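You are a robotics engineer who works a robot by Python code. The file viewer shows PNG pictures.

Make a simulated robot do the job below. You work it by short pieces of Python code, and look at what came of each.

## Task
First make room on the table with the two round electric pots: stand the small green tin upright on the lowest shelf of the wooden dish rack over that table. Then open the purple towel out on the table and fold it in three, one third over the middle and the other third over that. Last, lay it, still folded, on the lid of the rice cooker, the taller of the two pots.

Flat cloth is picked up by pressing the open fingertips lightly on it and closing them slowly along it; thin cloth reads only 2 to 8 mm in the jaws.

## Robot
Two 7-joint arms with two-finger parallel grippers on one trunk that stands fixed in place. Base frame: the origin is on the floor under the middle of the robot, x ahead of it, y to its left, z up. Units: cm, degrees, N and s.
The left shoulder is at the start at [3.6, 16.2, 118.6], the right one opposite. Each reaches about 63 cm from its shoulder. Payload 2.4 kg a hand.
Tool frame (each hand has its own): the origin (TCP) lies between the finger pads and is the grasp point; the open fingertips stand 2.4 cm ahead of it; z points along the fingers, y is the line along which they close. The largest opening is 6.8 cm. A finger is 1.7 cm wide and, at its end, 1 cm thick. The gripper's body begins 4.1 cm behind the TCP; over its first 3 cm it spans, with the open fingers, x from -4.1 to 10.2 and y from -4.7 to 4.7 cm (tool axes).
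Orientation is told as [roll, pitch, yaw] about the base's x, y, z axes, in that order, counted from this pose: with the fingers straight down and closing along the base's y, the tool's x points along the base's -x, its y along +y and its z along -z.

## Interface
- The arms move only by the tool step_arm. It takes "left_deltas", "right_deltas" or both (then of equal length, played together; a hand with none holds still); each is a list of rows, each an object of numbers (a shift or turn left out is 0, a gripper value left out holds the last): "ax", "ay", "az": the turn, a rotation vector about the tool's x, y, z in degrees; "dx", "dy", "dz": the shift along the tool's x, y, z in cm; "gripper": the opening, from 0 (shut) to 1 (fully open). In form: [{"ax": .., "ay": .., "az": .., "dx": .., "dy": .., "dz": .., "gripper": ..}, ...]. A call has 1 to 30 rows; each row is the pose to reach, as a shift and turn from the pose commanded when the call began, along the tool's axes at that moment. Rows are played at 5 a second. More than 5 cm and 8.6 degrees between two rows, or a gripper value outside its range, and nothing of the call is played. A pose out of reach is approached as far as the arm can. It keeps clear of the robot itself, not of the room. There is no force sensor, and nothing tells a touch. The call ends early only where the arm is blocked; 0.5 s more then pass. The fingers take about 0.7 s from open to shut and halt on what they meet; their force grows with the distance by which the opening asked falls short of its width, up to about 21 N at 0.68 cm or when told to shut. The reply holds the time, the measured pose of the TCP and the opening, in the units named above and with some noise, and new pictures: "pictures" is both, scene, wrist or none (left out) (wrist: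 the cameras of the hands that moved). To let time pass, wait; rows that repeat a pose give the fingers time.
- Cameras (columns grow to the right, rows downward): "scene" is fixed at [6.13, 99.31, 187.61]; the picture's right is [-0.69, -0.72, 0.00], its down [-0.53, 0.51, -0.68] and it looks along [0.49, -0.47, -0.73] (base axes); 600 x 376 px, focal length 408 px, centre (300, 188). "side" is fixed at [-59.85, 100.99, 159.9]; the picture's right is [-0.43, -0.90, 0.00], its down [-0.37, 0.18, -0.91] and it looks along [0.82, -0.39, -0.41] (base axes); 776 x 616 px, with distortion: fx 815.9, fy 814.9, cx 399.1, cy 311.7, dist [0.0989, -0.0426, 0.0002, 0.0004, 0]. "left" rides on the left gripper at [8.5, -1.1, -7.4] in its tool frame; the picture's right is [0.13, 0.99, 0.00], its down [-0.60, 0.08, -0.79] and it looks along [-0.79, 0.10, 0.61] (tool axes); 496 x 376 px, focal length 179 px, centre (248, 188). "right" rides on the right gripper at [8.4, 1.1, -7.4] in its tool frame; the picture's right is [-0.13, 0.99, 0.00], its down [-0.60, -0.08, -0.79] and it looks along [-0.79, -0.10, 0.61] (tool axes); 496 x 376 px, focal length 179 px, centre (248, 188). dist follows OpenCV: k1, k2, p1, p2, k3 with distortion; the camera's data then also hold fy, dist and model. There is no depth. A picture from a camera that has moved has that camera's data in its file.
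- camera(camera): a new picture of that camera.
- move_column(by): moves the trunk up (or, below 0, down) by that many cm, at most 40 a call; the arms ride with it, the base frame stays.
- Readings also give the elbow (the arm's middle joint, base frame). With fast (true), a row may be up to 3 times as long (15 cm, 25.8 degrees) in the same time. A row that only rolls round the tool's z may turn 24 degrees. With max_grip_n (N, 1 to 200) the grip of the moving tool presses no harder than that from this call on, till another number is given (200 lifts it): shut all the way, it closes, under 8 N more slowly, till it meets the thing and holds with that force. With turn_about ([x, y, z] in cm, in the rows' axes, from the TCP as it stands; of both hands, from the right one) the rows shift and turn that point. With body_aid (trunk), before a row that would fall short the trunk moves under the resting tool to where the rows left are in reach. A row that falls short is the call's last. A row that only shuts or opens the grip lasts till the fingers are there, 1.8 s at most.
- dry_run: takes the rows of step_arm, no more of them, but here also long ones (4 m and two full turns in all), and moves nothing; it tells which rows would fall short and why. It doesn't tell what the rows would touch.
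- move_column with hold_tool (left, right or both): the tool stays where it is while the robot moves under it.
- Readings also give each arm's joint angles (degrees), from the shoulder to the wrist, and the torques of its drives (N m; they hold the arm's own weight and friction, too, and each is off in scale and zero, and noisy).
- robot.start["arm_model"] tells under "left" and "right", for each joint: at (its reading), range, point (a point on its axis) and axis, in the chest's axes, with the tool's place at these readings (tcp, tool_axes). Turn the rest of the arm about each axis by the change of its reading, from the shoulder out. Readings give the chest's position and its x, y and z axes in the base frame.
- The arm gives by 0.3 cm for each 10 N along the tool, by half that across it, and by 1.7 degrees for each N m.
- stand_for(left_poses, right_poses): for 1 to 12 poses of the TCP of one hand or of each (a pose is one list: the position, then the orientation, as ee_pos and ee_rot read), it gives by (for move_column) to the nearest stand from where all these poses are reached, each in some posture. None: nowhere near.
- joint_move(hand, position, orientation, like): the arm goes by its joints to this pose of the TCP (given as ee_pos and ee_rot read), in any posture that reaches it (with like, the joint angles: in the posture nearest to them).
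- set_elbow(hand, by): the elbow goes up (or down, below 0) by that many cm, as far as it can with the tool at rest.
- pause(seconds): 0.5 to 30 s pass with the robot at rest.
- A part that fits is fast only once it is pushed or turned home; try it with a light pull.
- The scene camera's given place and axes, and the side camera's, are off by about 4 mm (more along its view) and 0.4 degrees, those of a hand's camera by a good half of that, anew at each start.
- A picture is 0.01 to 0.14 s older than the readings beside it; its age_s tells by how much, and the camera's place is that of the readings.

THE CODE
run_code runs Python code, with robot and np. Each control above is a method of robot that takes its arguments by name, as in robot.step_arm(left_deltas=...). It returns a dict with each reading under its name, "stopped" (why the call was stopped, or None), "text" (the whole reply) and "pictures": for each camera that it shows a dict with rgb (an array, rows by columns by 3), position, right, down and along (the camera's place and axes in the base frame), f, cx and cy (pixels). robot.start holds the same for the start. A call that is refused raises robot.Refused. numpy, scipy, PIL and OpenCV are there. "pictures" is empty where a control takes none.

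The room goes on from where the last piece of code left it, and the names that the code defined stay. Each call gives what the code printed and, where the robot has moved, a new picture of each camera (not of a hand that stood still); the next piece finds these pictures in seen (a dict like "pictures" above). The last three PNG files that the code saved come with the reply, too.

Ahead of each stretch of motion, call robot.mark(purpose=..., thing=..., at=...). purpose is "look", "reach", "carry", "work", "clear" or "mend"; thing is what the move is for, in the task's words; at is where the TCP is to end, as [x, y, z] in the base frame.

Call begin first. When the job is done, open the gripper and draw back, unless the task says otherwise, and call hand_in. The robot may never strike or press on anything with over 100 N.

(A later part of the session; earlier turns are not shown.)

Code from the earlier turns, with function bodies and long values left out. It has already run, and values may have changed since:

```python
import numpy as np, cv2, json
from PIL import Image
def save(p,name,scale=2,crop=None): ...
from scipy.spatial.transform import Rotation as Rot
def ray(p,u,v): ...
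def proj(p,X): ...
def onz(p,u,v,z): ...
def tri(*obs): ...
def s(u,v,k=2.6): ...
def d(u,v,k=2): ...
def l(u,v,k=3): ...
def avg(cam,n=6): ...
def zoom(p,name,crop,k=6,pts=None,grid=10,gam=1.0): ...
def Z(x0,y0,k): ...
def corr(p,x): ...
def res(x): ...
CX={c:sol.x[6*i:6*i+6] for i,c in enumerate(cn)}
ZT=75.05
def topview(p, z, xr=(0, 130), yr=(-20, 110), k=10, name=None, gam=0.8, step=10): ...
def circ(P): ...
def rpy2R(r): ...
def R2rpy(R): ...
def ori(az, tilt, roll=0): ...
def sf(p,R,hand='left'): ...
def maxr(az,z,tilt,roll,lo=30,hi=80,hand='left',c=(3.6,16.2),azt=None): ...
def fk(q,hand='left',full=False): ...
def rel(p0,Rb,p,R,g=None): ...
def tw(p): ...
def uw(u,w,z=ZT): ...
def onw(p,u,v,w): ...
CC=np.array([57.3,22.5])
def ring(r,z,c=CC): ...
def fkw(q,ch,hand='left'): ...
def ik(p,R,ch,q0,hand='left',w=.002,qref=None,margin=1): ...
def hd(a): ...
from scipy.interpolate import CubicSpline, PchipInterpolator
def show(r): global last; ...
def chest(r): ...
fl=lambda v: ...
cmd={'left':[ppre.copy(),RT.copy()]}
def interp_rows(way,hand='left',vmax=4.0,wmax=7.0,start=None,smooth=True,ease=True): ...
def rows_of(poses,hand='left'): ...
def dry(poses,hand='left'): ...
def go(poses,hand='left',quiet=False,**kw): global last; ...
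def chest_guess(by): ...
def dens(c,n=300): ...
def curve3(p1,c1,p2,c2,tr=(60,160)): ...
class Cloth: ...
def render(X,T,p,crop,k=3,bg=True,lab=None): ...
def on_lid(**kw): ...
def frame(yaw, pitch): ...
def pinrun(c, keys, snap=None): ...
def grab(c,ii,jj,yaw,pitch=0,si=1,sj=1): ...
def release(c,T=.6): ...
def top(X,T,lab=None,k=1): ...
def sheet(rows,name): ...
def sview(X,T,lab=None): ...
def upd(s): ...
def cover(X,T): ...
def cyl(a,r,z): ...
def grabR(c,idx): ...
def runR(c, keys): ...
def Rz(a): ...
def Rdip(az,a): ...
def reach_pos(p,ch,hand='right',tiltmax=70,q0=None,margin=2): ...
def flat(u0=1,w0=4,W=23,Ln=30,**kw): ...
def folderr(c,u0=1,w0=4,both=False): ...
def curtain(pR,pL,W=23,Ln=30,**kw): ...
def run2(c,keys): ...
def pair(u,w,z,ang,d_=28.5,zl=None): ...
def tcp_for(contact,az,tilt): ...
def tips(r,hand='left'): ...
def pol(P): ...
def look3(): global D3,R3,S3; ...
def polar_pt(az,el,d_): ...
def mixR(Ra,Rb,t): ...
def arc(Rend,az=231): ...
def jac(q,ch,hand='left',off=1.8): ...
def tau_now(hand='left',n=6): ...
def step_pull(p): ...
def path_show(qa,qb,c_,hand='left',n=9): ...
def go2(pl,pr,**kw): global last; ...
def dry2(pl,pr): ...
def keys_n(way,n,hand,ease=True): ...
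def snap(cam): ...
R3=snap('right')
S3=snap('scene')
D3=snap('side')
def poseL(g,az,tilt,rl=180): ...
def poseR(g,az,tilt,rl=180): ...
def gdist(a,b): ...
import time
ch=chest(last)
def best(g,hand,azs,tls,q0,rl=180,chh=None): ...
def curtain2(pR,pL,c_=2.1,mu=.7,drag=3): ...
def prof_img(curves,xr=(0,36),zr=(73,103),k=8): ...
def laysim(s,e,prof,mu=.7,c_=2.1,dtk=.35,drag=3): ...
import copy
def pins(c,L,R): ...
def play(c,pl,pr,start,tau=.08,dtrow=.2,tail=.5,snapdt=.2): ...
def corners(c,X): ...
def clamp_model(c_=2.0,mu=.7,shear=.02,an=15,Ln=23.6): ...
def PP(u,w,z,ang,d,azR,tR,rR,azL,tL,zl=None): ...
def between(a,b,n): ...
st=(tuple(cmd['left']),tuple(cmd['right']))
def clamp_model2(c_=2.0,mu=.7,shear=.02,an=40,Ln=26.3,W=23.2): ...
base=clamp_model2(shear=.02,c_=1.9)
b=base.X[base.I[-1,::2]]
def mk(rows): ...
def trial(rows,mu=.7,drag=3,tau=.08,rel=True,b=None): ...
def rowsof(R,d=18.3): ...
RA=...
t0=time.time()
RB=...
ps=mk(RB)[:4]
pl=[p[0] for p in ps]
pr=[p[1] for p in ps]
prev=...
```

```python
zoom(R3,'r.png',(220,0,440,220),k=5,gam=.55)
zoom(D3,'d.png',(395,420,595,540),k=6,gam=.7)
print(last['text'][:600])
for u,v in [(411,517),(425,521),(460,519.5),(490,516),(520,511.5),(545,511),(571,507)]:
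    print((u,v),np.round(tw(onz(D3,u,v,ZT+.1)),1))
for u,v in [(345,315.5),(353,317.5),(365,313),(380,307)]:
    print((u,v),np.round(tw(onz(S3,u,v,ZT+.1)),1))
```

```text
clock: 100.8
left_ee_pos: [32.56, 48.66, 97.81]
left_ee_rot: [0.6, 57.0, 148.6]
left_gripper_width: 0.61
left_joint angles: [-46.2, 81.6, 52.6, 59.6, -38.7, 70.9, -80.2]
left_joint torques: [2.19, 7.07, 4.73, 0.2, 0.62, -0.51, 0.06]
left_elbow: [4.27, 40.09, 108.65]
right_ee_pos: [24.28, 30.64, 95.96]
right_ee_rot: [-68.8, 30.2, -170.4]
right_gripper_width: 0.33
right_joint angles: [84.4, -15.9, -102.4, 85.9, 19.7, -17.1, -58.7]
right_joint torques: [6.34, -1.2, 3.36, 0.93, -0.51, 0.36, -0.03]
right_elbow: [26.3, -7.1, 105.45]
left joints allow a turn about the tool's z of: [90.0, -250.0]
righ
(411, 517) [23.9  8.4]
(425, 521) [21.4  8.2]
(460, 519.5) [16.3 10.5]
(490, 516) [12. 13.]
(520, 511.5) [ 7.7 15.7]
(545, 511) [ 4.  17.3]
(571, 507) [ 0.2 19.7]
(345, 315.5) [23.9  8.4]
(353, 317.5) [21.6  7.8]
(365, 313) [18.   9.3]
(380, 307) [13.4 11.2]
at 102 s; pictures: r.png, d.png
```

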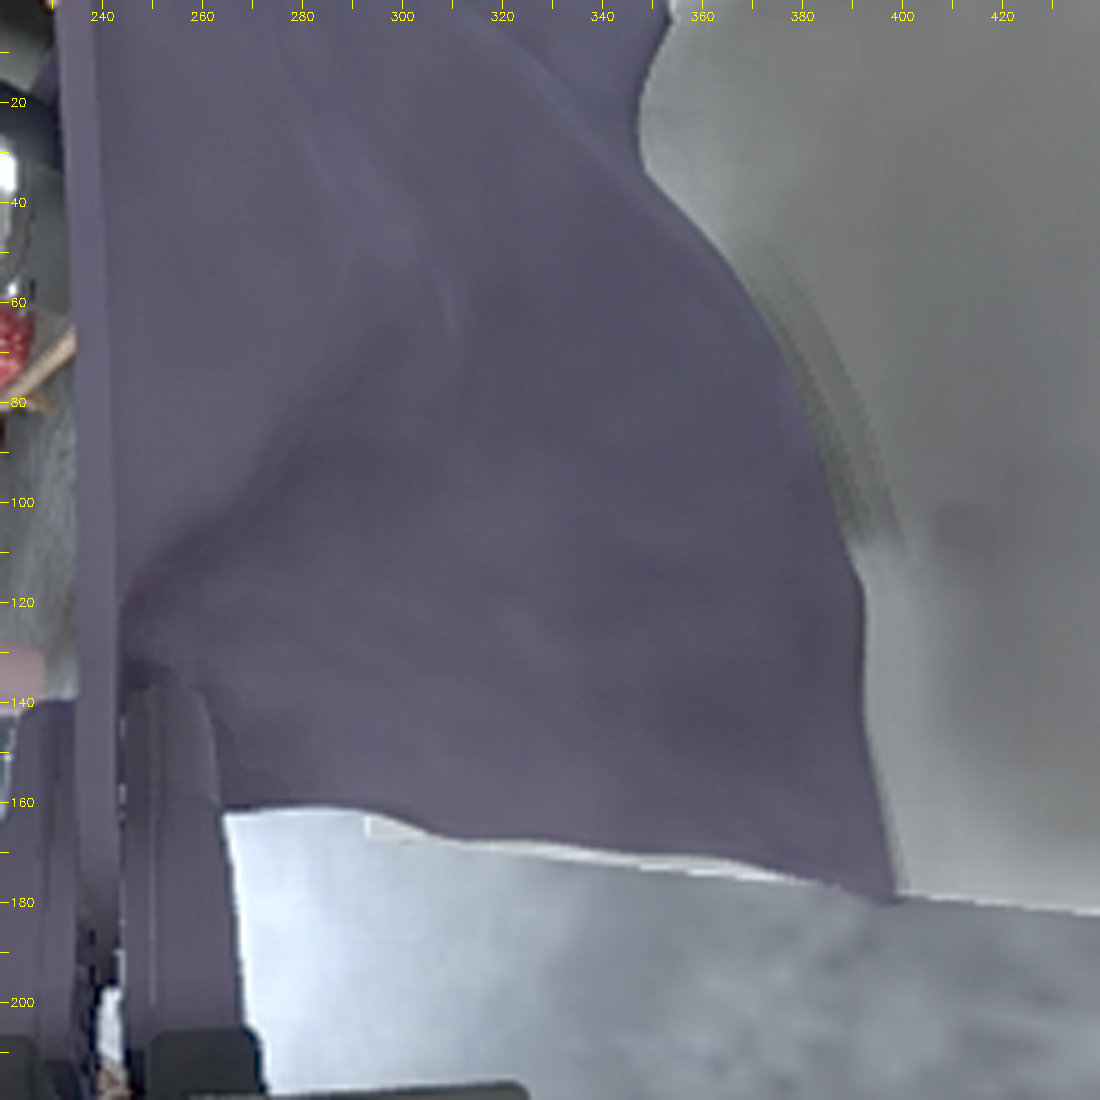

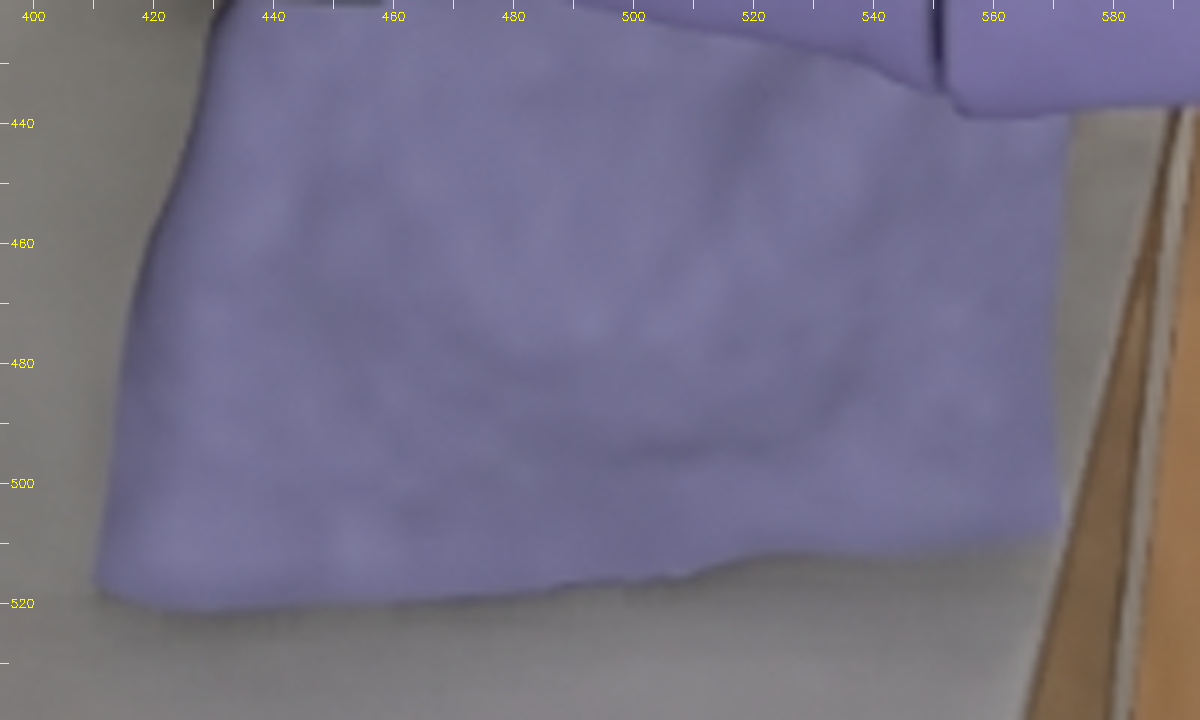

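```python
P=tri((R3,399,180),(D3,571,507));print('D',np.round(tw(P[0]),1),round(P[0][2],1),P[1])
cR=[(399,180),(393,150),(392,120),(388,108),(380,82),(368,56),(350,35),(348,20)]
cD=[(571,507),(545,511),(520,511.5),(508,515),(490,516),(460,519.5),(425,521),(411,517)]
o=curve3(R3,cR,D3,cD,tr=(15,50));print(np.round(np.c_[tw(o[:,:3]),o[:,2:]],1))
```

```text
D [ 0.2 18.2] 76.3 [0.07, 0.07]
[[ 0.2 18.2 76.2  0.2]
 [ 3.6 16.8 75.6  0.1]
 [ 7.3 15.9 75.2  0.1]
 [ 8.9 15.1 74.9  0.2]
 [12.5 13.5 74.6  0.2]
 [16.5 11.3 74.5  0.2]
 [20.1  8.6 75.3  0.1]
 [22.3  8.  75.4  0.2]]
at 102 s; pictures: none, as the robot has not moved
```

```python
st=(tuple(cmd['left']),tuple(cmd['right']))
def state_now(c_=1.9,shear=.02,mu=.7):
    save={k:list(v) for k,v in cmd.items()}
    up=lambda a:[a[0]+[0,0,4.5],a[1]]
    cmd['left'],cmd['right']=up(save['left']),up(save['right'])
    try: c=clamp_model2(shear=shear,c_=c_,mu=mu)
    finally: cmd.update(save)
    pin0=c.pin.copy();bot=c.I[-1]
    uu=np.array([.2,3.6,7.3,12.5,16.5,20.1,22.3,23.9]);ww=np.array([18.2,16.8,15.7,13,10.6,8.6,8.1,8.4]);zz=np.array([76.3,75.6,75.3,75.3,75.3,75.3,75.3,75.3])
    s_=np.r_[0,np.cumsum(np.hypot(np.diff(uu),np.diff(ww)))];t_=np.linspace(0,s_[-1],len(bot))
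    B=np.array([uw(np.interp(t,s_,uu),np.interp(t,s_,ww),np.interp(t,s_,zz)) for t in t_])
    c.pin=np.r_[pin0,bot];X0=c.X[c.pin].copy();X1=np.vstack([pins(c,*st),B])
    c.run(.8,lambda s_:X0+(X1-X0)*s_);c.run(.3,lambda s_:X1);c.pin=pin0;X1=X1[:len(pin0)];c.run(.5,lambda s_:X1);c.drag=4
    return c
now=state_now();print(corners(now,now.X))
Image.fromarray(np.hstack([render(now.X,now.T,D3,(380,320,640,560),2)[:480],top(now.X,now.T,k=2)[:480],cv2.resize(prof_img([(tw(now.X[now.I[:,j]])[:,1],now.X[now.I[:,j],2]) for j in (0,3,7,11,15)]),None,fx=2,fy=2)])).save('sim.png')
```

```text
[[-0.1, 17.6, 95.9], [17.3, 15.6, 95.0], [24.4, 9.2, 75.2], [0.2, 18.2, 75.2]]
at 102 s; pictures: sim.png
```

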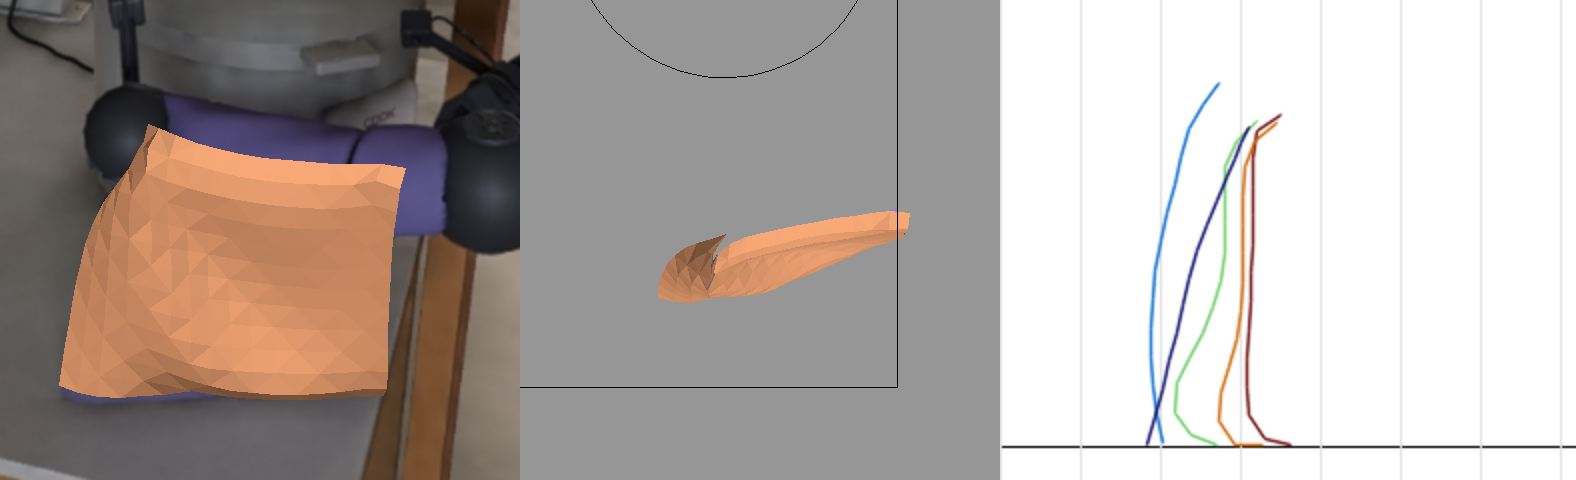

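```python
def enh(p,name,crop,k=6,lo=2,hi=98,pts=None):
    x0,y0,x1,y1=crop;q=dict(p);im=p['rgb'].astype(float);g=im[y0:y1,x0:x1]
    a,b=np.percentile(g.mean(2),[lo,hi]);q['rgb']=np.clip((im-a)/(b-a)*215+20,0,255).astype(np.uint8)
    return zoom(q,name,crop,k=k,pts=pts)
D9=corr(avg('side',12),CX['D']);R9=corr(avg('right',12),CX['R'])
enh(D9,'d.png',(400,440,580,535),k=7);enh(R9,'r.png',(290,0,430,200),k=6,lo=1,hi=80)
for u,v in cR: print((u,v),np.round(tw(onz(R9,u,v,ZT+.2)),1),np.round(tw(onz(R9,u,v,ZT+1.5)),1))
```

```text
(399, 180) [ 0.2 17.9] [ 0.2 18.3]
(393, 150) [ 3.7 16.7] [ 3.5 17.2]
(392, 120) [ 7.3 15.9] [ 6.9 16.5]
(388, 108) [ 8.8 15.3] [ 8.4 15.9]
(380, 82) [12.2 13.8] [11.6 14.5]
(368, 56) [16.1 11.7] [15.3 12.5]
(350, 35) [20.2  8.6] [19.2  9.5]
(348, 20) [22.5  7.9] [21.4  8.8]
at 103 s; pictures: d.png, r.png
```

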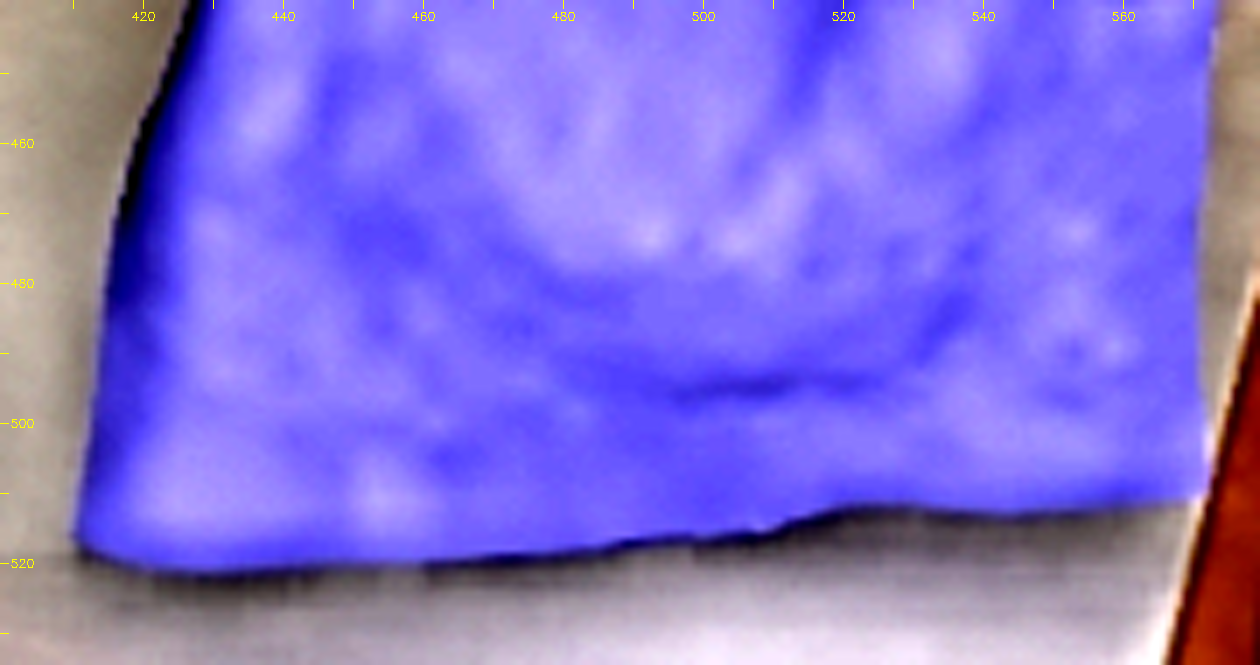

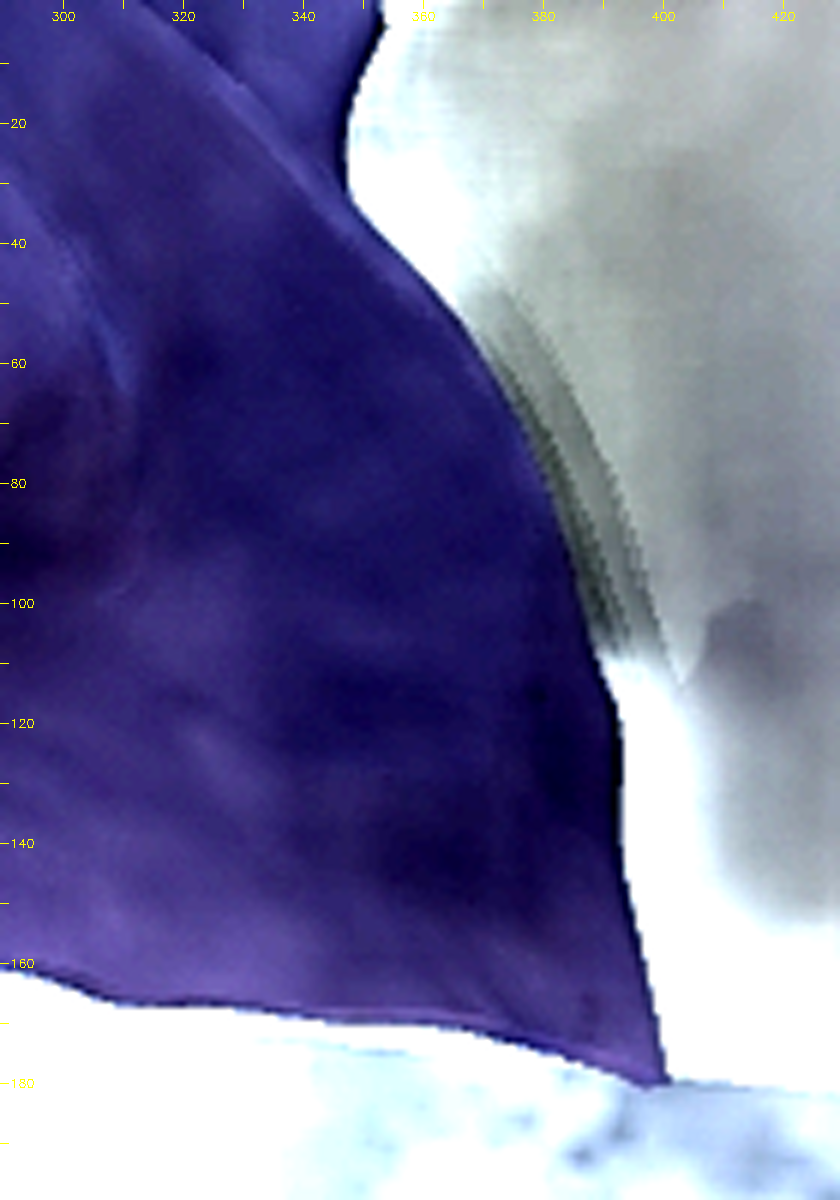

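```python
a1=PP(0,22,101,-12,18.4,85,70,245,-33,60)
def model_at(stt,**kw):
    save={k:list(v) for k,v in cmd.items()};cmd['left'],cmd['right']=list(stt[0][:2]),list(stt[1][:2])
    try: c=clamp_model2(**kw)
    finally: cmd.update(save)
    return c
def edge(c,X=None): X=c.X if X is None else X;b=X[c.I[-1,[0,2,4,7,10,13,15]]];return np.round(np.c_[tw(b),b[:,2]],1).tolist()
b2=model_at(a1,W=21.9,c_=1.9,shear=.03);print(edge(b2))
res={}
for drag,tau in ((1.5,.05),(3,.08),(5,.12),(8,.08)):
    c=copy.deepcopy(b2);c.drag=drag;o=play(c,pl,pr,a1,tau=tau,tail=1.5);print(drag,tau,edge(c));res[drag]=c
```

```text
[[-1.6, 21.0, 80.3], [1.9, 20.3, 79.9], [5.3, 19.5, 79.5], [10.3, 17.9, 79.6], [14.9, 15.4, 80.4], [19.8, 14.6, 80.8], [22.8, 16.5, 80.3]]
1.5 0.05 [[0.9, 16.3, 75.2], [4.4, 15.6, 75.2], [7.8, 14.9, 75.2], [12.8, 13.3, 75.2], [16.5, 10.0, 76.1], [20.2, 7.0, 76.9], [23.2, 8.7, 76.3]]
3 0.08 [[0.4, 14.3, 75.2], [3.8, 13.6, 75.2], [7.3, 12.9, 75.2], [12.4, 11.7, 75.2], [16.6, 8.9, 76.2], [21.1, 7.5, 76.9], [23.9, 9.5, 76.4]]
5 0.12 [[0.3, 13.6, 75.2], [3.7, 12.8, 75.2], [7.1, 12.0, 75.2], [12.3, 10.9, 75.2], [16.7, 8.4, 76.3], [21.4, 7.9, 76.9], [23.8, 10.4, 76.3]]
8 0.08 [[0.1, 12.6, 75.2], [3.5, 11.9, 75.2], [7.0, 11.2, 75.2], [12.1, 10.3, 75.2], [16.7, 8.0, 76.3], [21.5, 7.9, 76.9], [23.7, 10.6, 76.3]]
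at 103 s; pictures: none, as the robot has not moved
```

```python
def mk2(R):
    out=[]
    for (uR,wR,zR,uL,wL,zL) in rowsof(R):
        f=np.clip((wR-13)/17,0,1);g=np.clip((97-zR)/20,0,1)
        out.append((poseL(uw(uL,wL,zL),-32+6*g,57-10*g)+(0,),poseR(uw(uR,wR,zR),91-9*f,74.5-7*f,240-12*g)+(0,)))
    return out
def tr2(R,drag,tau,mu=.7,img=False):
    c=copy.deepcopy(res[1.5]);c.drag=drag;c.mu=mu;ps=mk2(R)
    o=play(c,[p[0] for p in ps],[p[1] for p in ps],st,tau=tau,tail=.6,snapdt=.1)
    X=c.X;I=c.I;e=tw(X[I[-1]]);e1=tw(X[I[-3]])
    js=[0,2,5,8,11,14];print('  ',drag,tau,'edge w',np.round(e[js,1],1),'trail',np.round((e1-e)[js,1],1),'uD',round(e[0,0],1),'maxw',round(max(tw(Y)[:,1].max() for Y in o),1))
    if img: return [prof_img([(tw(Y[I[:,j]])[:,1],Y[I[:,j],2]) for Y in o],xr=(-2,34),zr=(74,104)) for j in (1,7,13)]+[sview(X,c.T),top(X,c.T)]
V={'a':[(1,19,98.3,-13,1.5),(.8,22,100,-12,1.2),(.5,18,100,-12,1.2),(.3,13.5,99,-12,1.2),(.3,12.8,95.3,-12,1.4),(.6,14.5,91.2,-12,1.5),(1,17.5,87.8,-12,1.4)],
   'b':[(1,18.5,98.8,-13,1.5),(.8,21,99.6,-12,1.2),(.5,17,99.3,-12,1.2),(.3,13,97.6,-12,1.2),(.5,13.3,93.2,-12,1.4),(.8,16,89.6,-12,1.5)],
   'c':[(1,18.5,98.8,-13,1.5),(.8,21.5,99.6,-12,1.2),(.5,17.3,99.6,-12,1.2),(.3,13,98.8,-12,1.2),(.5,14,94.4,-12,1.4),(.8,16.3,90.4,-12,1.5)]}
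t0=time.time();rows=[]
for k,R in V.items():
    print(k)
    for drag,tau in ((1,.05),(1.5,.09),(3,.12)):
        im=tr2(R,drag,tau,img=(drag==1.5))
        if im: rows.append(im)
sheet(rows,'sim.png');print(time.time()-t0)
```

```text
a
   1 0.05 edge w [6.7 5.9 4.6 3.1 1.6 4.4] trail [3.3 3.3 3.3 3.3 2.7 2.8] uD -1.2 maxw 23.8
   1.5 0.09 edge w [7.3 6.5 5.2 3.8 2.3 4.3] trail [3.3 3.3 3.3 3.3 3.1 3.1] uD -1.0 maxw 22.8
   3 0.12 edge w [10.2  9.8  7.6  5.   3.6  4.3] trail [0.  0.1 1.9 3.2 3.2 3.2] uD -0.2 maxw 21.3
b
   1 0.05 edge w [7.8 7.  5.6 4.1 2.8 2.2] trail [3.3 3.3 3.3 3.3 3.3 3.2] uD -1.4 maxw 22.3
   1.5 0.09 edge w [12.2 10.8  8.6  6.1  3.1  3.9] trail [-3.  -3.  -2.4 -1.3  1.6  3.1] uD 0.4 maxw 21.6
   3 0.12 edge w [13.8 12.5 10.6  8.   4.9  4. ] trail [-3.  -3.  -3.  -2.8 -0.5  3. ] uD 0.1 maxw 20.6
c
   1 0.05 edge w [8.9 7.9 6.4 4.8 3.  5.5] trail [3.3 3.2 3.2 3.2 2.5 3. ] uD -1.0 maxw 23.2
   1.5 0.09 edge w [8.5 7.7 6.3 4.9 3.3 5.1] trail [3.3 3.3 3.3 3.3 2.7 3.2] uD -0.9 maxw 22.1
   3 0.12 edge w [11.1 10.6  7.7  6.   4.7  3.9] trail [-0.   0.2  2.6  3.3  3.3  3.1] uD -0.2 maxw 20.8
27.186666250228882
at 103 s; pictures: sim.png
```

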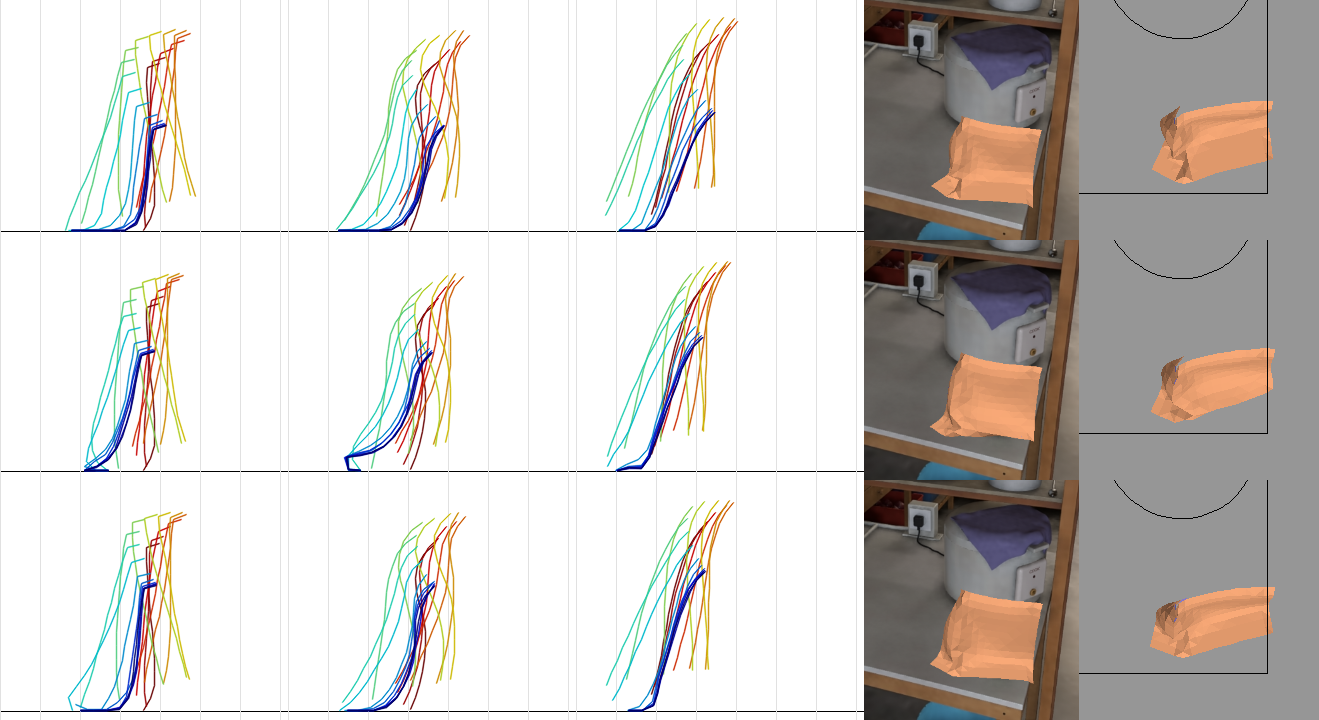

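```python
Rd=[(1,19,98.3,-11,1.5),(.8,22.3,100,-9,1.2),(.5,18.2,100.2,-7,1.0),(.3,13.6,99.5,-6,1.0),(.3,12.9,96.0,-6,1.0),(.5,14.5,91.6,-6,1.0),(.7,17.2,88.2,-6,1.0)]
rows=[]
for drag,tau,mu in ((.7,.04,.5),(1.5,.09,.7),(3,.12,.7),(1.5,.12,1.)):
    rows.append(tr2(Rd,drag,tau,mu,img=True))
sheet(rows,'sim.png')
ps=mk2(Rd);pl=[p[0] for p in ps];pr=[p[1] for p in ps]
for h,P in (('left',pl),('right',pr)):
    prev=cmd[h];q=np.array(last[h+'_joint angles'])
    for a in P:
        q,e,ea=ik(a[0],a[1],ch,q,h);T,A,pts=fkw(q,ch,h)
        print(h,round(np.linalg.norm(a[0]-prev[0]),1),round(np.degrees(Rot.from_matrix(prev[1].T@a[1]).magnitude()),1),np.round(q),round(e,2),np.round(a[0],1),'cam',np.round(a[0]+a[1]@[9,0,-7.4],1));prev=a
print(dry2(pl,pr))
```

```text
0.7 0.04 edge w [8.3 7.6 6.6 5.5 4.4 6.1] trail [3.3 3.3 3.3 3.3 3.  3.2] uD -0.8 maxw 24.7
   1.5 0.09 edge w [7.4 6.9 6.1 5.2 4.2 6.4] trail [3.3 3.3 3.3 3.3 3.1 3. ] uD -0.5 maxw 23.3
   3 0.12 edge w [10.2  9.5  8.4  7.3  6.4  5.6] trail [3.3 3.3 3.3 3.3 3.3 3.3] uD -0.7 maxw 21.6
   1.5 0.12 edge w [8.2 7.7 7.1 6.2 4.8 6.9] trail [3.3 3.3 3.3 3.3 3.2 2.4] uD -0.5 maxw 22.6
left 4.6 0.2 [-45.  85.  55.  65. -42.  68. -72.] 0.0 [ 35.2  46.1 100.8] cam [ 34.1  46.8 112.4]
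left 4.2 0.0 [-45.  88.  55.  71. -43.  62. -65.] 0.0 [ 37.9  43.3 102.2] cam [ 36.8  44.  113.8]
left 3.5 0.0 [-44.  84.  58.  67. -45.  69. -67.] 0.0 [ 35.3  45.6 102.2] cam [ 34.2  46.3 113.8]
left 4.3 0.0 [-43.  82.  60.  59. -46.  77. -74.] 0.0 [ 32.1  48.5 101.5] cam [ 31.   49.2 113.1]
left 3.6 0.6 [-44.  82.  51.  57. -39.  73. -81.] 0.0 [31.7 49.  98. ] cam [ 30.6  49.7 109.6]
left 4.6 2.6 [-47.  85.  39.  60. -29.  62. -87.] 0.0 [32.9 48.  93.7] cam [ 32.3  48.4 105.3]
left 4.3 2.0 [-58.  92.  33.  62. -12.  51. -96.] 0.0 [35.  46.2 90.3] cam [ 34.7  46.4 101.9]
right 4.0 2.3 [  92.  -12. -102.   89.   26.  -15.  -56.] 0.0 [26.2 28.8 98.8] cam [ 33.8  22.9 105.3]
right 3.7 2.2 [  98.   -6. -103.   93.   30.  -14.  -55.] 0.0 [ 28.3  26.3 100.5] cam [ 35.7  20.3 107.2]
right 4.1 2.7 [  95.  -12. -100.   91.   27.  -17.  -55.] 0.0 [ 25.3  29.  100.7] cam [ 32.9  23.1 107.2]
right 4.6 3.1 [ 89. -20. -99.  86.  23. -18. -56.] 0.0 [21.9 32.1 99.9] cam [ 29.8  26.3 106.2]
right 3.6 0.8 [  81.  -21. -101.   82.   17.  -16.  -58.] 0.0 [21.5 32.6 96.4] cam [ 29.3  26.8 102.8]
right 4.7 2.6 [  73.  -19. -104.   78.   11.  -12.  -62.] 0.0 [22.7 31.6 92. ] cam [30.3 25.9 98.8]
right 4.3 2.4 [  69.  -15. -105.   74.    7.   -8.  -64.] 0.0 [24.7 29.9 88.6] cam [32.  24.2 95.8]
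every row is in reach
at 103 s; pictures: scene, side, sim.png
```

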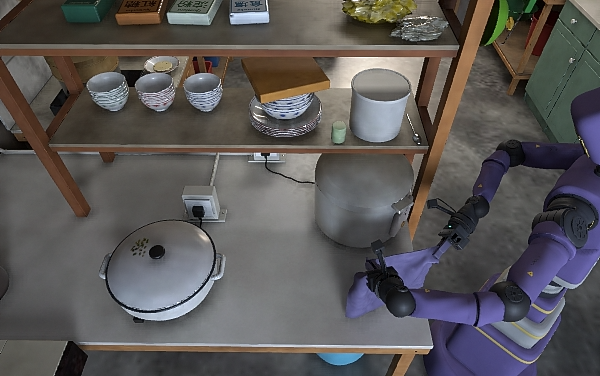

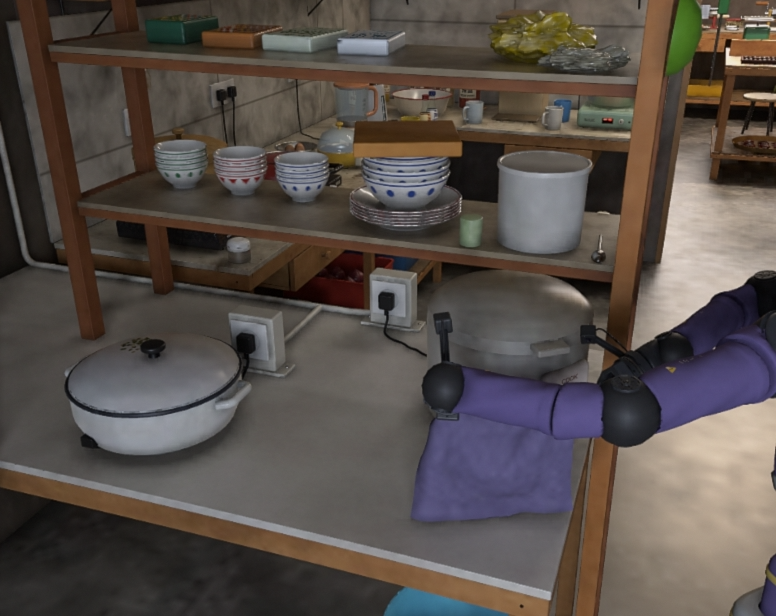

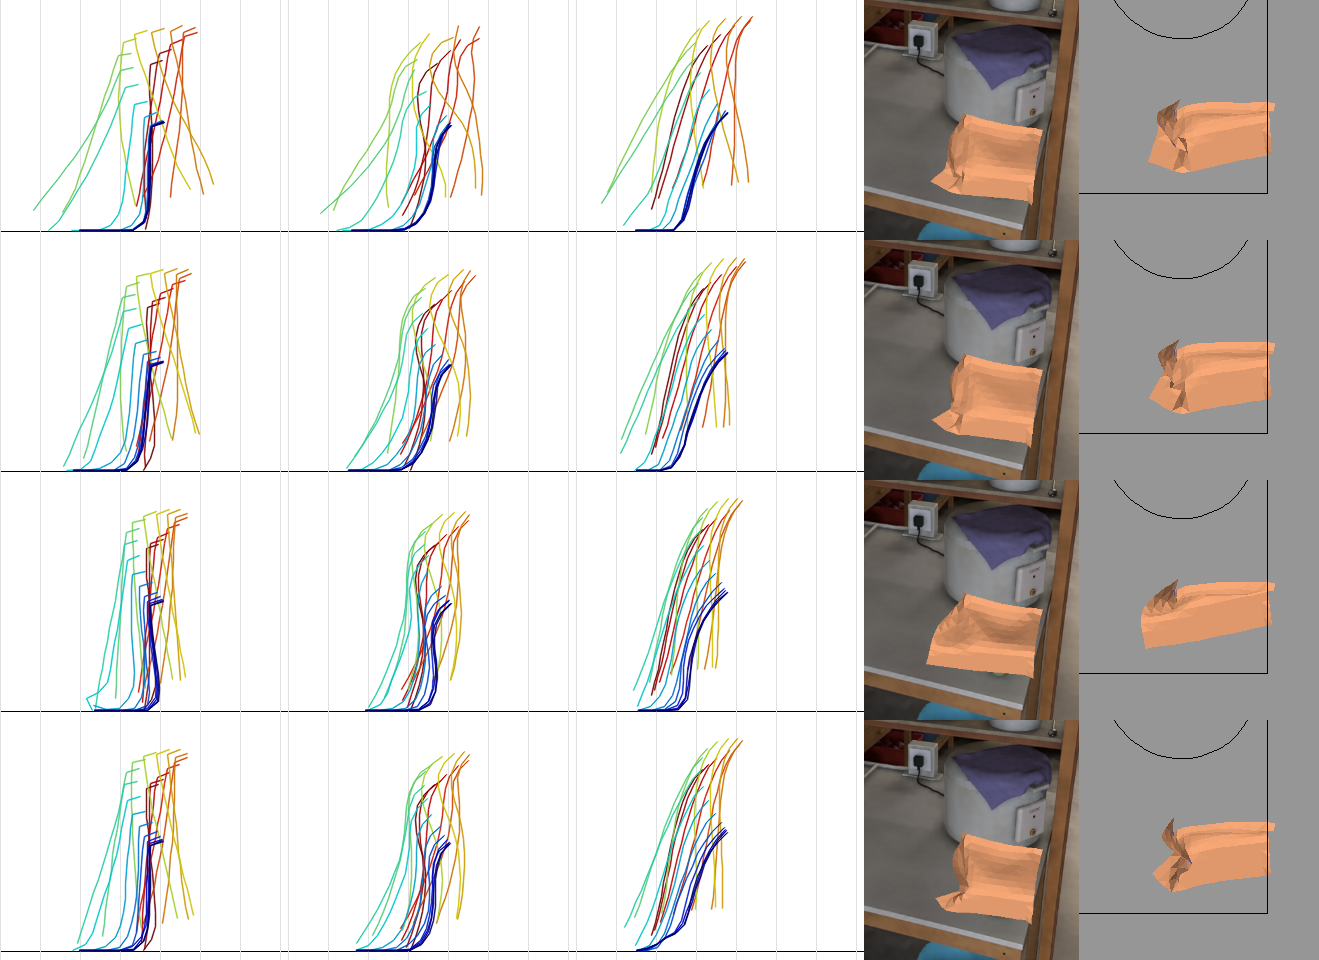

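```python
Rd[-1]=(.7,16.6,87.8,-6,1.0);Rd[-2]=(.5,14.2,91.6,-6,1.0)
ps=mk2(Rd);pl=[p[0] for p in ps];pr=[p[1] for p in ps]
robot.mark(purpose='work',thing='purple towel: shake it out so that its lower edge lands at the front of the table',at=list(np.round(pl[-1][0],1)))
r=go2(pl,pr)
look3(); L3=corr(avg('left',3),CX['L'])
zoom(S3,'s.png',(290,140,520,360),k=5,gam=.8)
zoom(D3,'d.png',(350,240,700,600),k=3,gam=.8)
```

```text
left t 104.5 pos [34.92, 46.63, 89.78] err [ 0.33  0.03 -0.12] 0.3 w 0.61 q [-44.6, 91.6, 18.6, 61.5, -10.0, 51.8, -97.9] tau [3.16, 6.9, 4.17, -1.76, 0.48, -0.4, 0.06] elbow [7.55, 39.99, 109.55]
right t 104.5 pos [24.21, 30.39, 88.21] err [-0.1   0.12 -0.03] 0.2 w 0.33 q [67.4, -15.8, -105.2, 74.3, 4.1, -8.1, -63.0] tau [6.06, -3.06, 2.27, 1.67, -0.25, 0.46, -0.04] elbow [23.73, -7.08, 99.14]
at 105 s; pictures: scene, right, left, side, s.png, d.png
```

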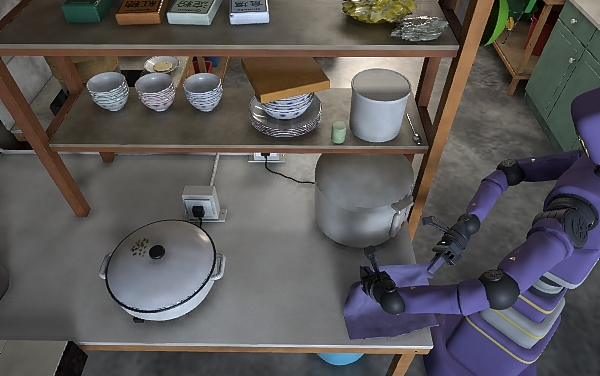

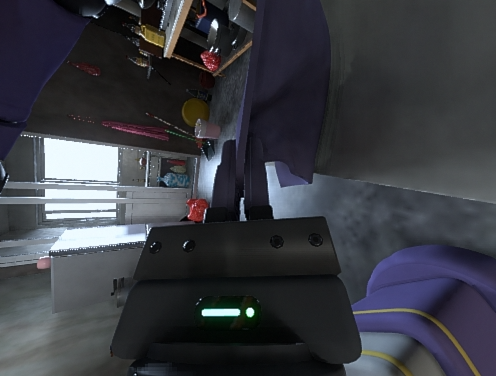

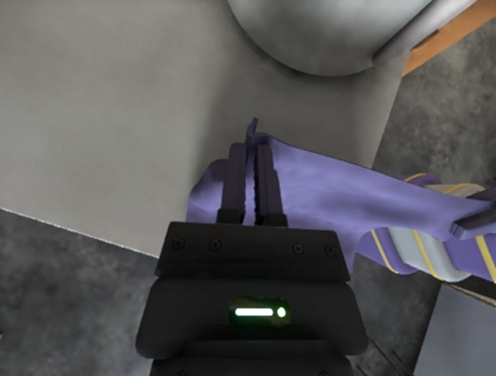

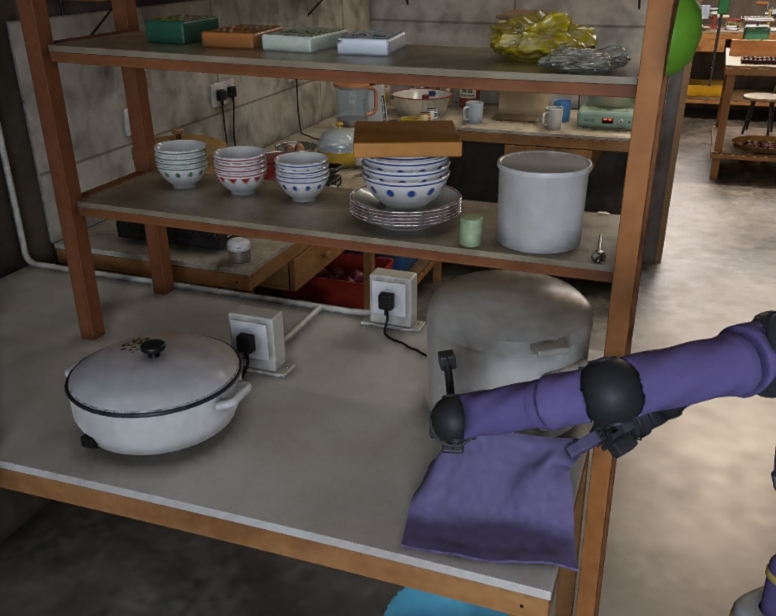

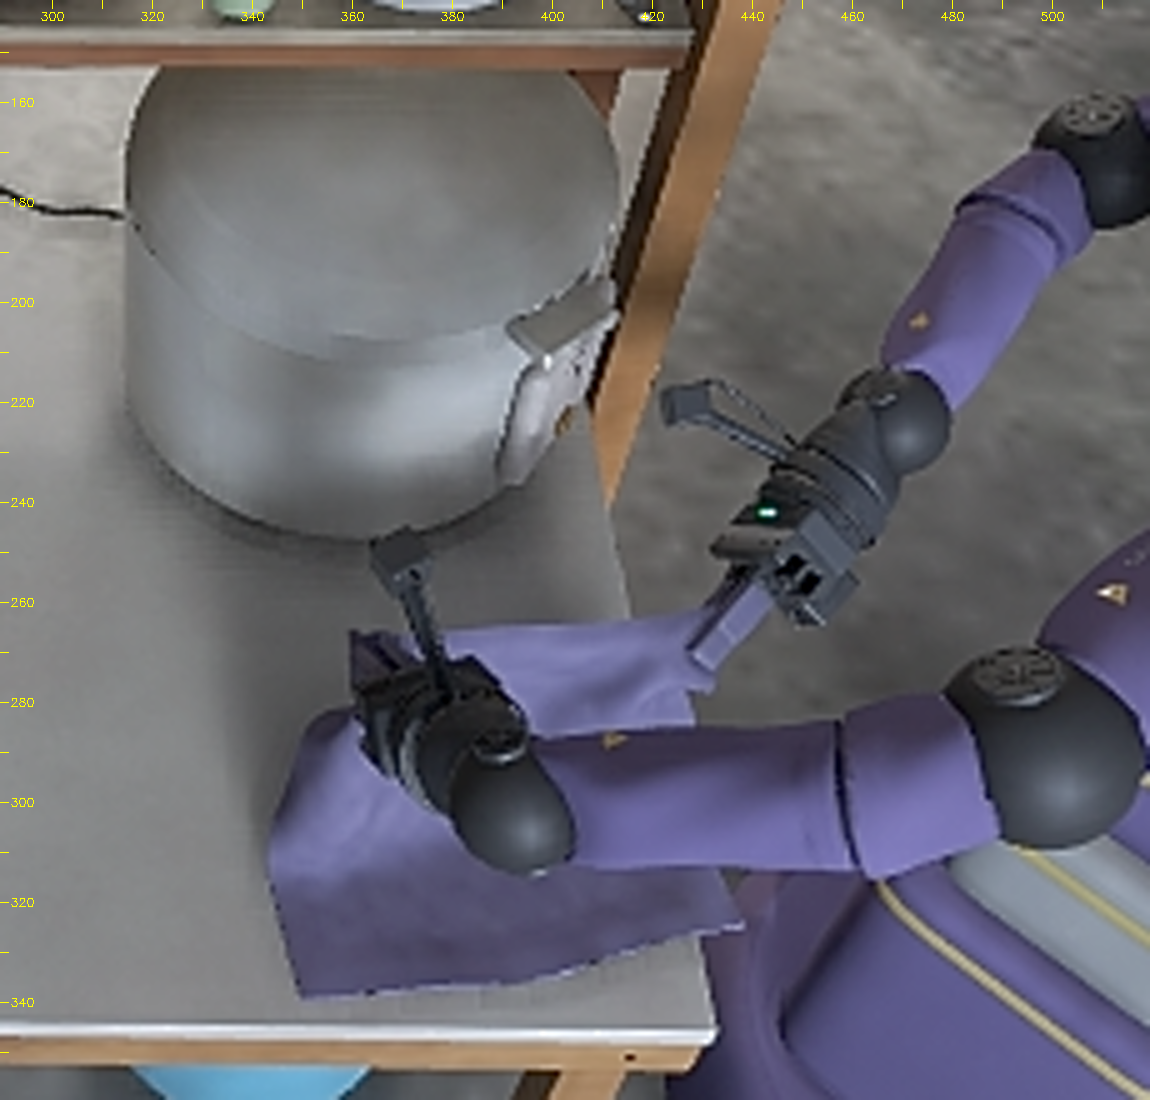

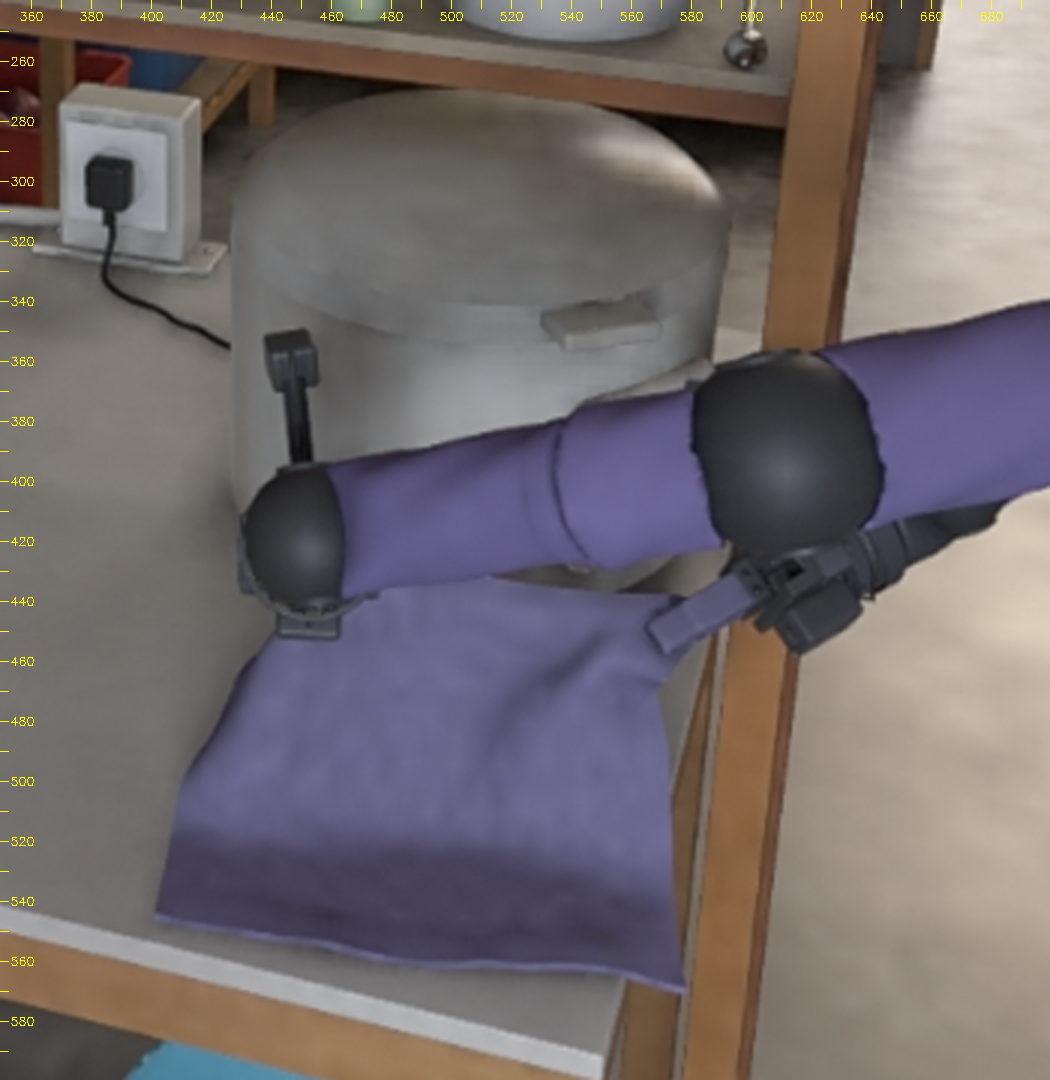

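```python
for n_,P in (('A',tri((S3,350,339),(D3,401,545.5))),('D',tri((S3,438.5,325),(D3,578.5,570)))):
    print(n_,np.round(tw(P[0]),1),round(P[0][2],1),P[1])
for u,v in [(350,339),(370,338),(395,336),(410,332),(425,327),(438.5,325),(343.5,312)]:
    print((u,v),np.round(tw(onz(S3,u,v,ZT+.2)),1))
zoom(L3,'l.png',(150,80,496,280),k=3,gam=.7)
print(cmd, last['left_joint angles'])
```

```text
A [23.   1.3] 75.4 [0.08, 0.08]
D [-2.9  6.2] 74.6 [0.04, 0.04]
(350, 339) [22.9  1.4]
(370, 338) [17.3  1.8]
(395, 336) [10.2  2.5]
(410, 332) [5.8 3.7]
(425, 327) [1.3 5.2]
(438.5, 325) [-2.7  5.9]
(343.5, 312) [24.3  9.4]
{'left': [array([34.59, 46.6 , 89.9 ]), array([[ 0.53, -0.49,  0.69],
       [-0.3 , -0.87, -0.39],
       [ 0.79,  0.  , -0.61]])], 'right': [array([24.31, 30.27, 88.24]), array([[ 0.82,  0.58,  0.02],
       [ 0.16, -0.25,  0.96],
       [ 0.56, -0.78, -0.29]])]} [-44.6, 91.6, 18.6, 61.5, -10.0, 51.8, -97.9]
at 105 s; pictures: l.png
```

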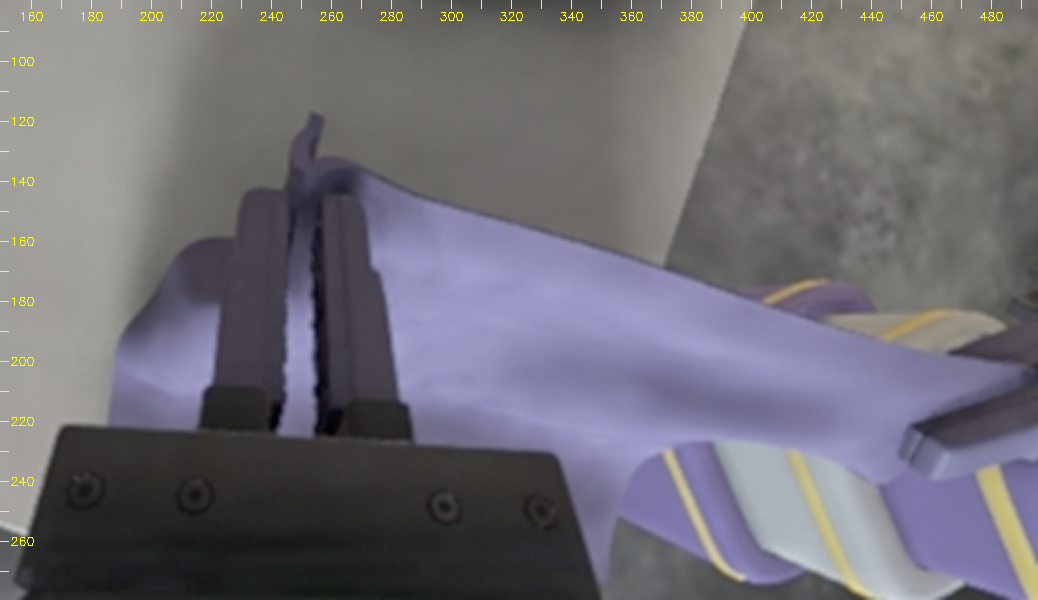

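```python
def leanR(head,lf,ls,rl=180):
    # fingers down; lean toward heading 'head' by lf, then toward the heading's left by ls
    ax=hd(head);return Rot.from_rotvec(ax*np.radians(ls)).as_matrix()@ori(head,lf,rl)
Rt=leanR(-35,34,33);print(Rt[:,2],Rt[:,1],Rt[:,0])
wayL=[];wayR=[]
for (uR,wR,zR,uL,wL,zL,f) in [(1.0,20.6,84.2,19.1,18.0,85.3,.33),(1.2,24.6,80.4,19.3,21.4,81.4,.7),(1.3,27.9,77.6,19.4,24.3,77.9,1)]:
    R_=leanR(-29.6-5.4*f,52.4-18.4*f,33*f);wayL.append((uw(uL,wL,zL)-1.8*R_[:,2],R_,0,3))
    wayR.append(poseR(uw(uR,wR,zR),89-17*f,73-13*f,234.5-12*f)+(0,3))
def keys_sync(way,n,hand):
    # equal time per leg, gentle start and stop
    from scipy.spatial.transform import Slerp
    P=np.array([cmd[hand][0]]+[w[0] for w in way]);Rs=Rot.from_matrix([cmd[hand][1]]+[w[1] for w in way]);T=np.linspace(0,1,len(P))
    t_=np.linspace(0,1,n+1)[1:];t_=np.clip(t_-.6*np.sin(2*np.pi*t_)/(2*np.pi),0,1)
    PP_=PchipInterpolator(T,P)(t_);RR=Slerp(T,Rs)(t_).as_matrix()
    g=[w[2] for w in way];gs=np.interp(t_,T[1:],g) if g[0] is not None else [None]*n
    return [(PP_[i],RR[i],gs[i]) for i in range(n)]
pl=keys_sync(wayL,11,'left');pr=keys_sync(wayR,11,'right')
print(dry2(pl,pr));print([round(gdist(a,b),1) for a,b in zip(pl,pr)])
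def body(p,R,g=.1):
    w=g*3.4
    f=np.array([[x,s_*(w+y),2.4] for s_ in(-1,1) for x in(-.85,.85) for y in(0,1)])
    b=np.array([[x,y,z] for x in(-2.5,2.5) for y in(-4.7,4.7) for z in(-4.1,-7.1)]+[[-4.1,y,z] for y in(-2.5,2.5) for z in(-7,-10)])
    c=np.array([[x,y,z] for x in(7.3,10.2) for y in(-2.8,2.8) for z in(-6.2,-9.2)])
    return p+f@R.T,p+b@R.T,p+c@R.T
def clear(p,R,g=.1):
    f,b,c=body(p,R,g);al=np.vstack([f,b,c]);lo=al[al[:,2]<100]
    return dict(tipz=round(f[:,2].min()-ZT,2),bodyz=round(min(b[:,2].min(),c[:,2].min())-ZT,1),cook=round((np.linalg.norm(lo[:,:2]-CC[:2],axis=1)-15.1).min(),1) if len(lo) else None,xmax=round(al[:,0].max(),1))
print(clear(*pl[-1][:2]),clear(*pr[-1][:2]),clear(*pr[-1][:2],g=.4),clear(*pl[-1][:2],g=.6))
```

```text
[ 0.72  0.05 -0.7 ] [-0.48 -0.69 -0.54] [ 0.5  -0.72  0.47]
left hand would fall short: row 8, 9, 10, 11 (row 8: joint 1, 7 at its end (1 is at the shoulder); short by 1.6 cm and 3.0 degrees; another posture of the arm reaches the last pose; with body_aid the robot looks for a place from which the rows are in reach)
[np.float64(18.3), np.float64(18.3), np.float64(18.3), np.float64(18.3), np.float64(18.3), np.float64(18.4), np.float64(18.4), np.float64(18.4), np.float64(18.4), np.float64(18.5), np.float64(18.5)]
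{'tipz': np.float64(1.3), 'bodyz': np.float64(3.2), 'cook': np.float64(2.4), 'xmax': np.float64(44.5)} {'tipz': np.float64(0.77), 'bodyz': np.float64(1.0), 'cook': np.float64(2.8), 'xmax': np.float64(40.1)} {'tipz': np.float64(0.18), 'bodyz': np.float64(1.0), 'cook': np.float64(2.8), 'xmax': np.float64(40.1)} {'tipz': np.float64(0.38), 'bodyz': np.float64(3.2), 'cook': np.float64(2.4), 'xmax': np.float64(45.3)}
at 105 s; pictures: scene, side
```

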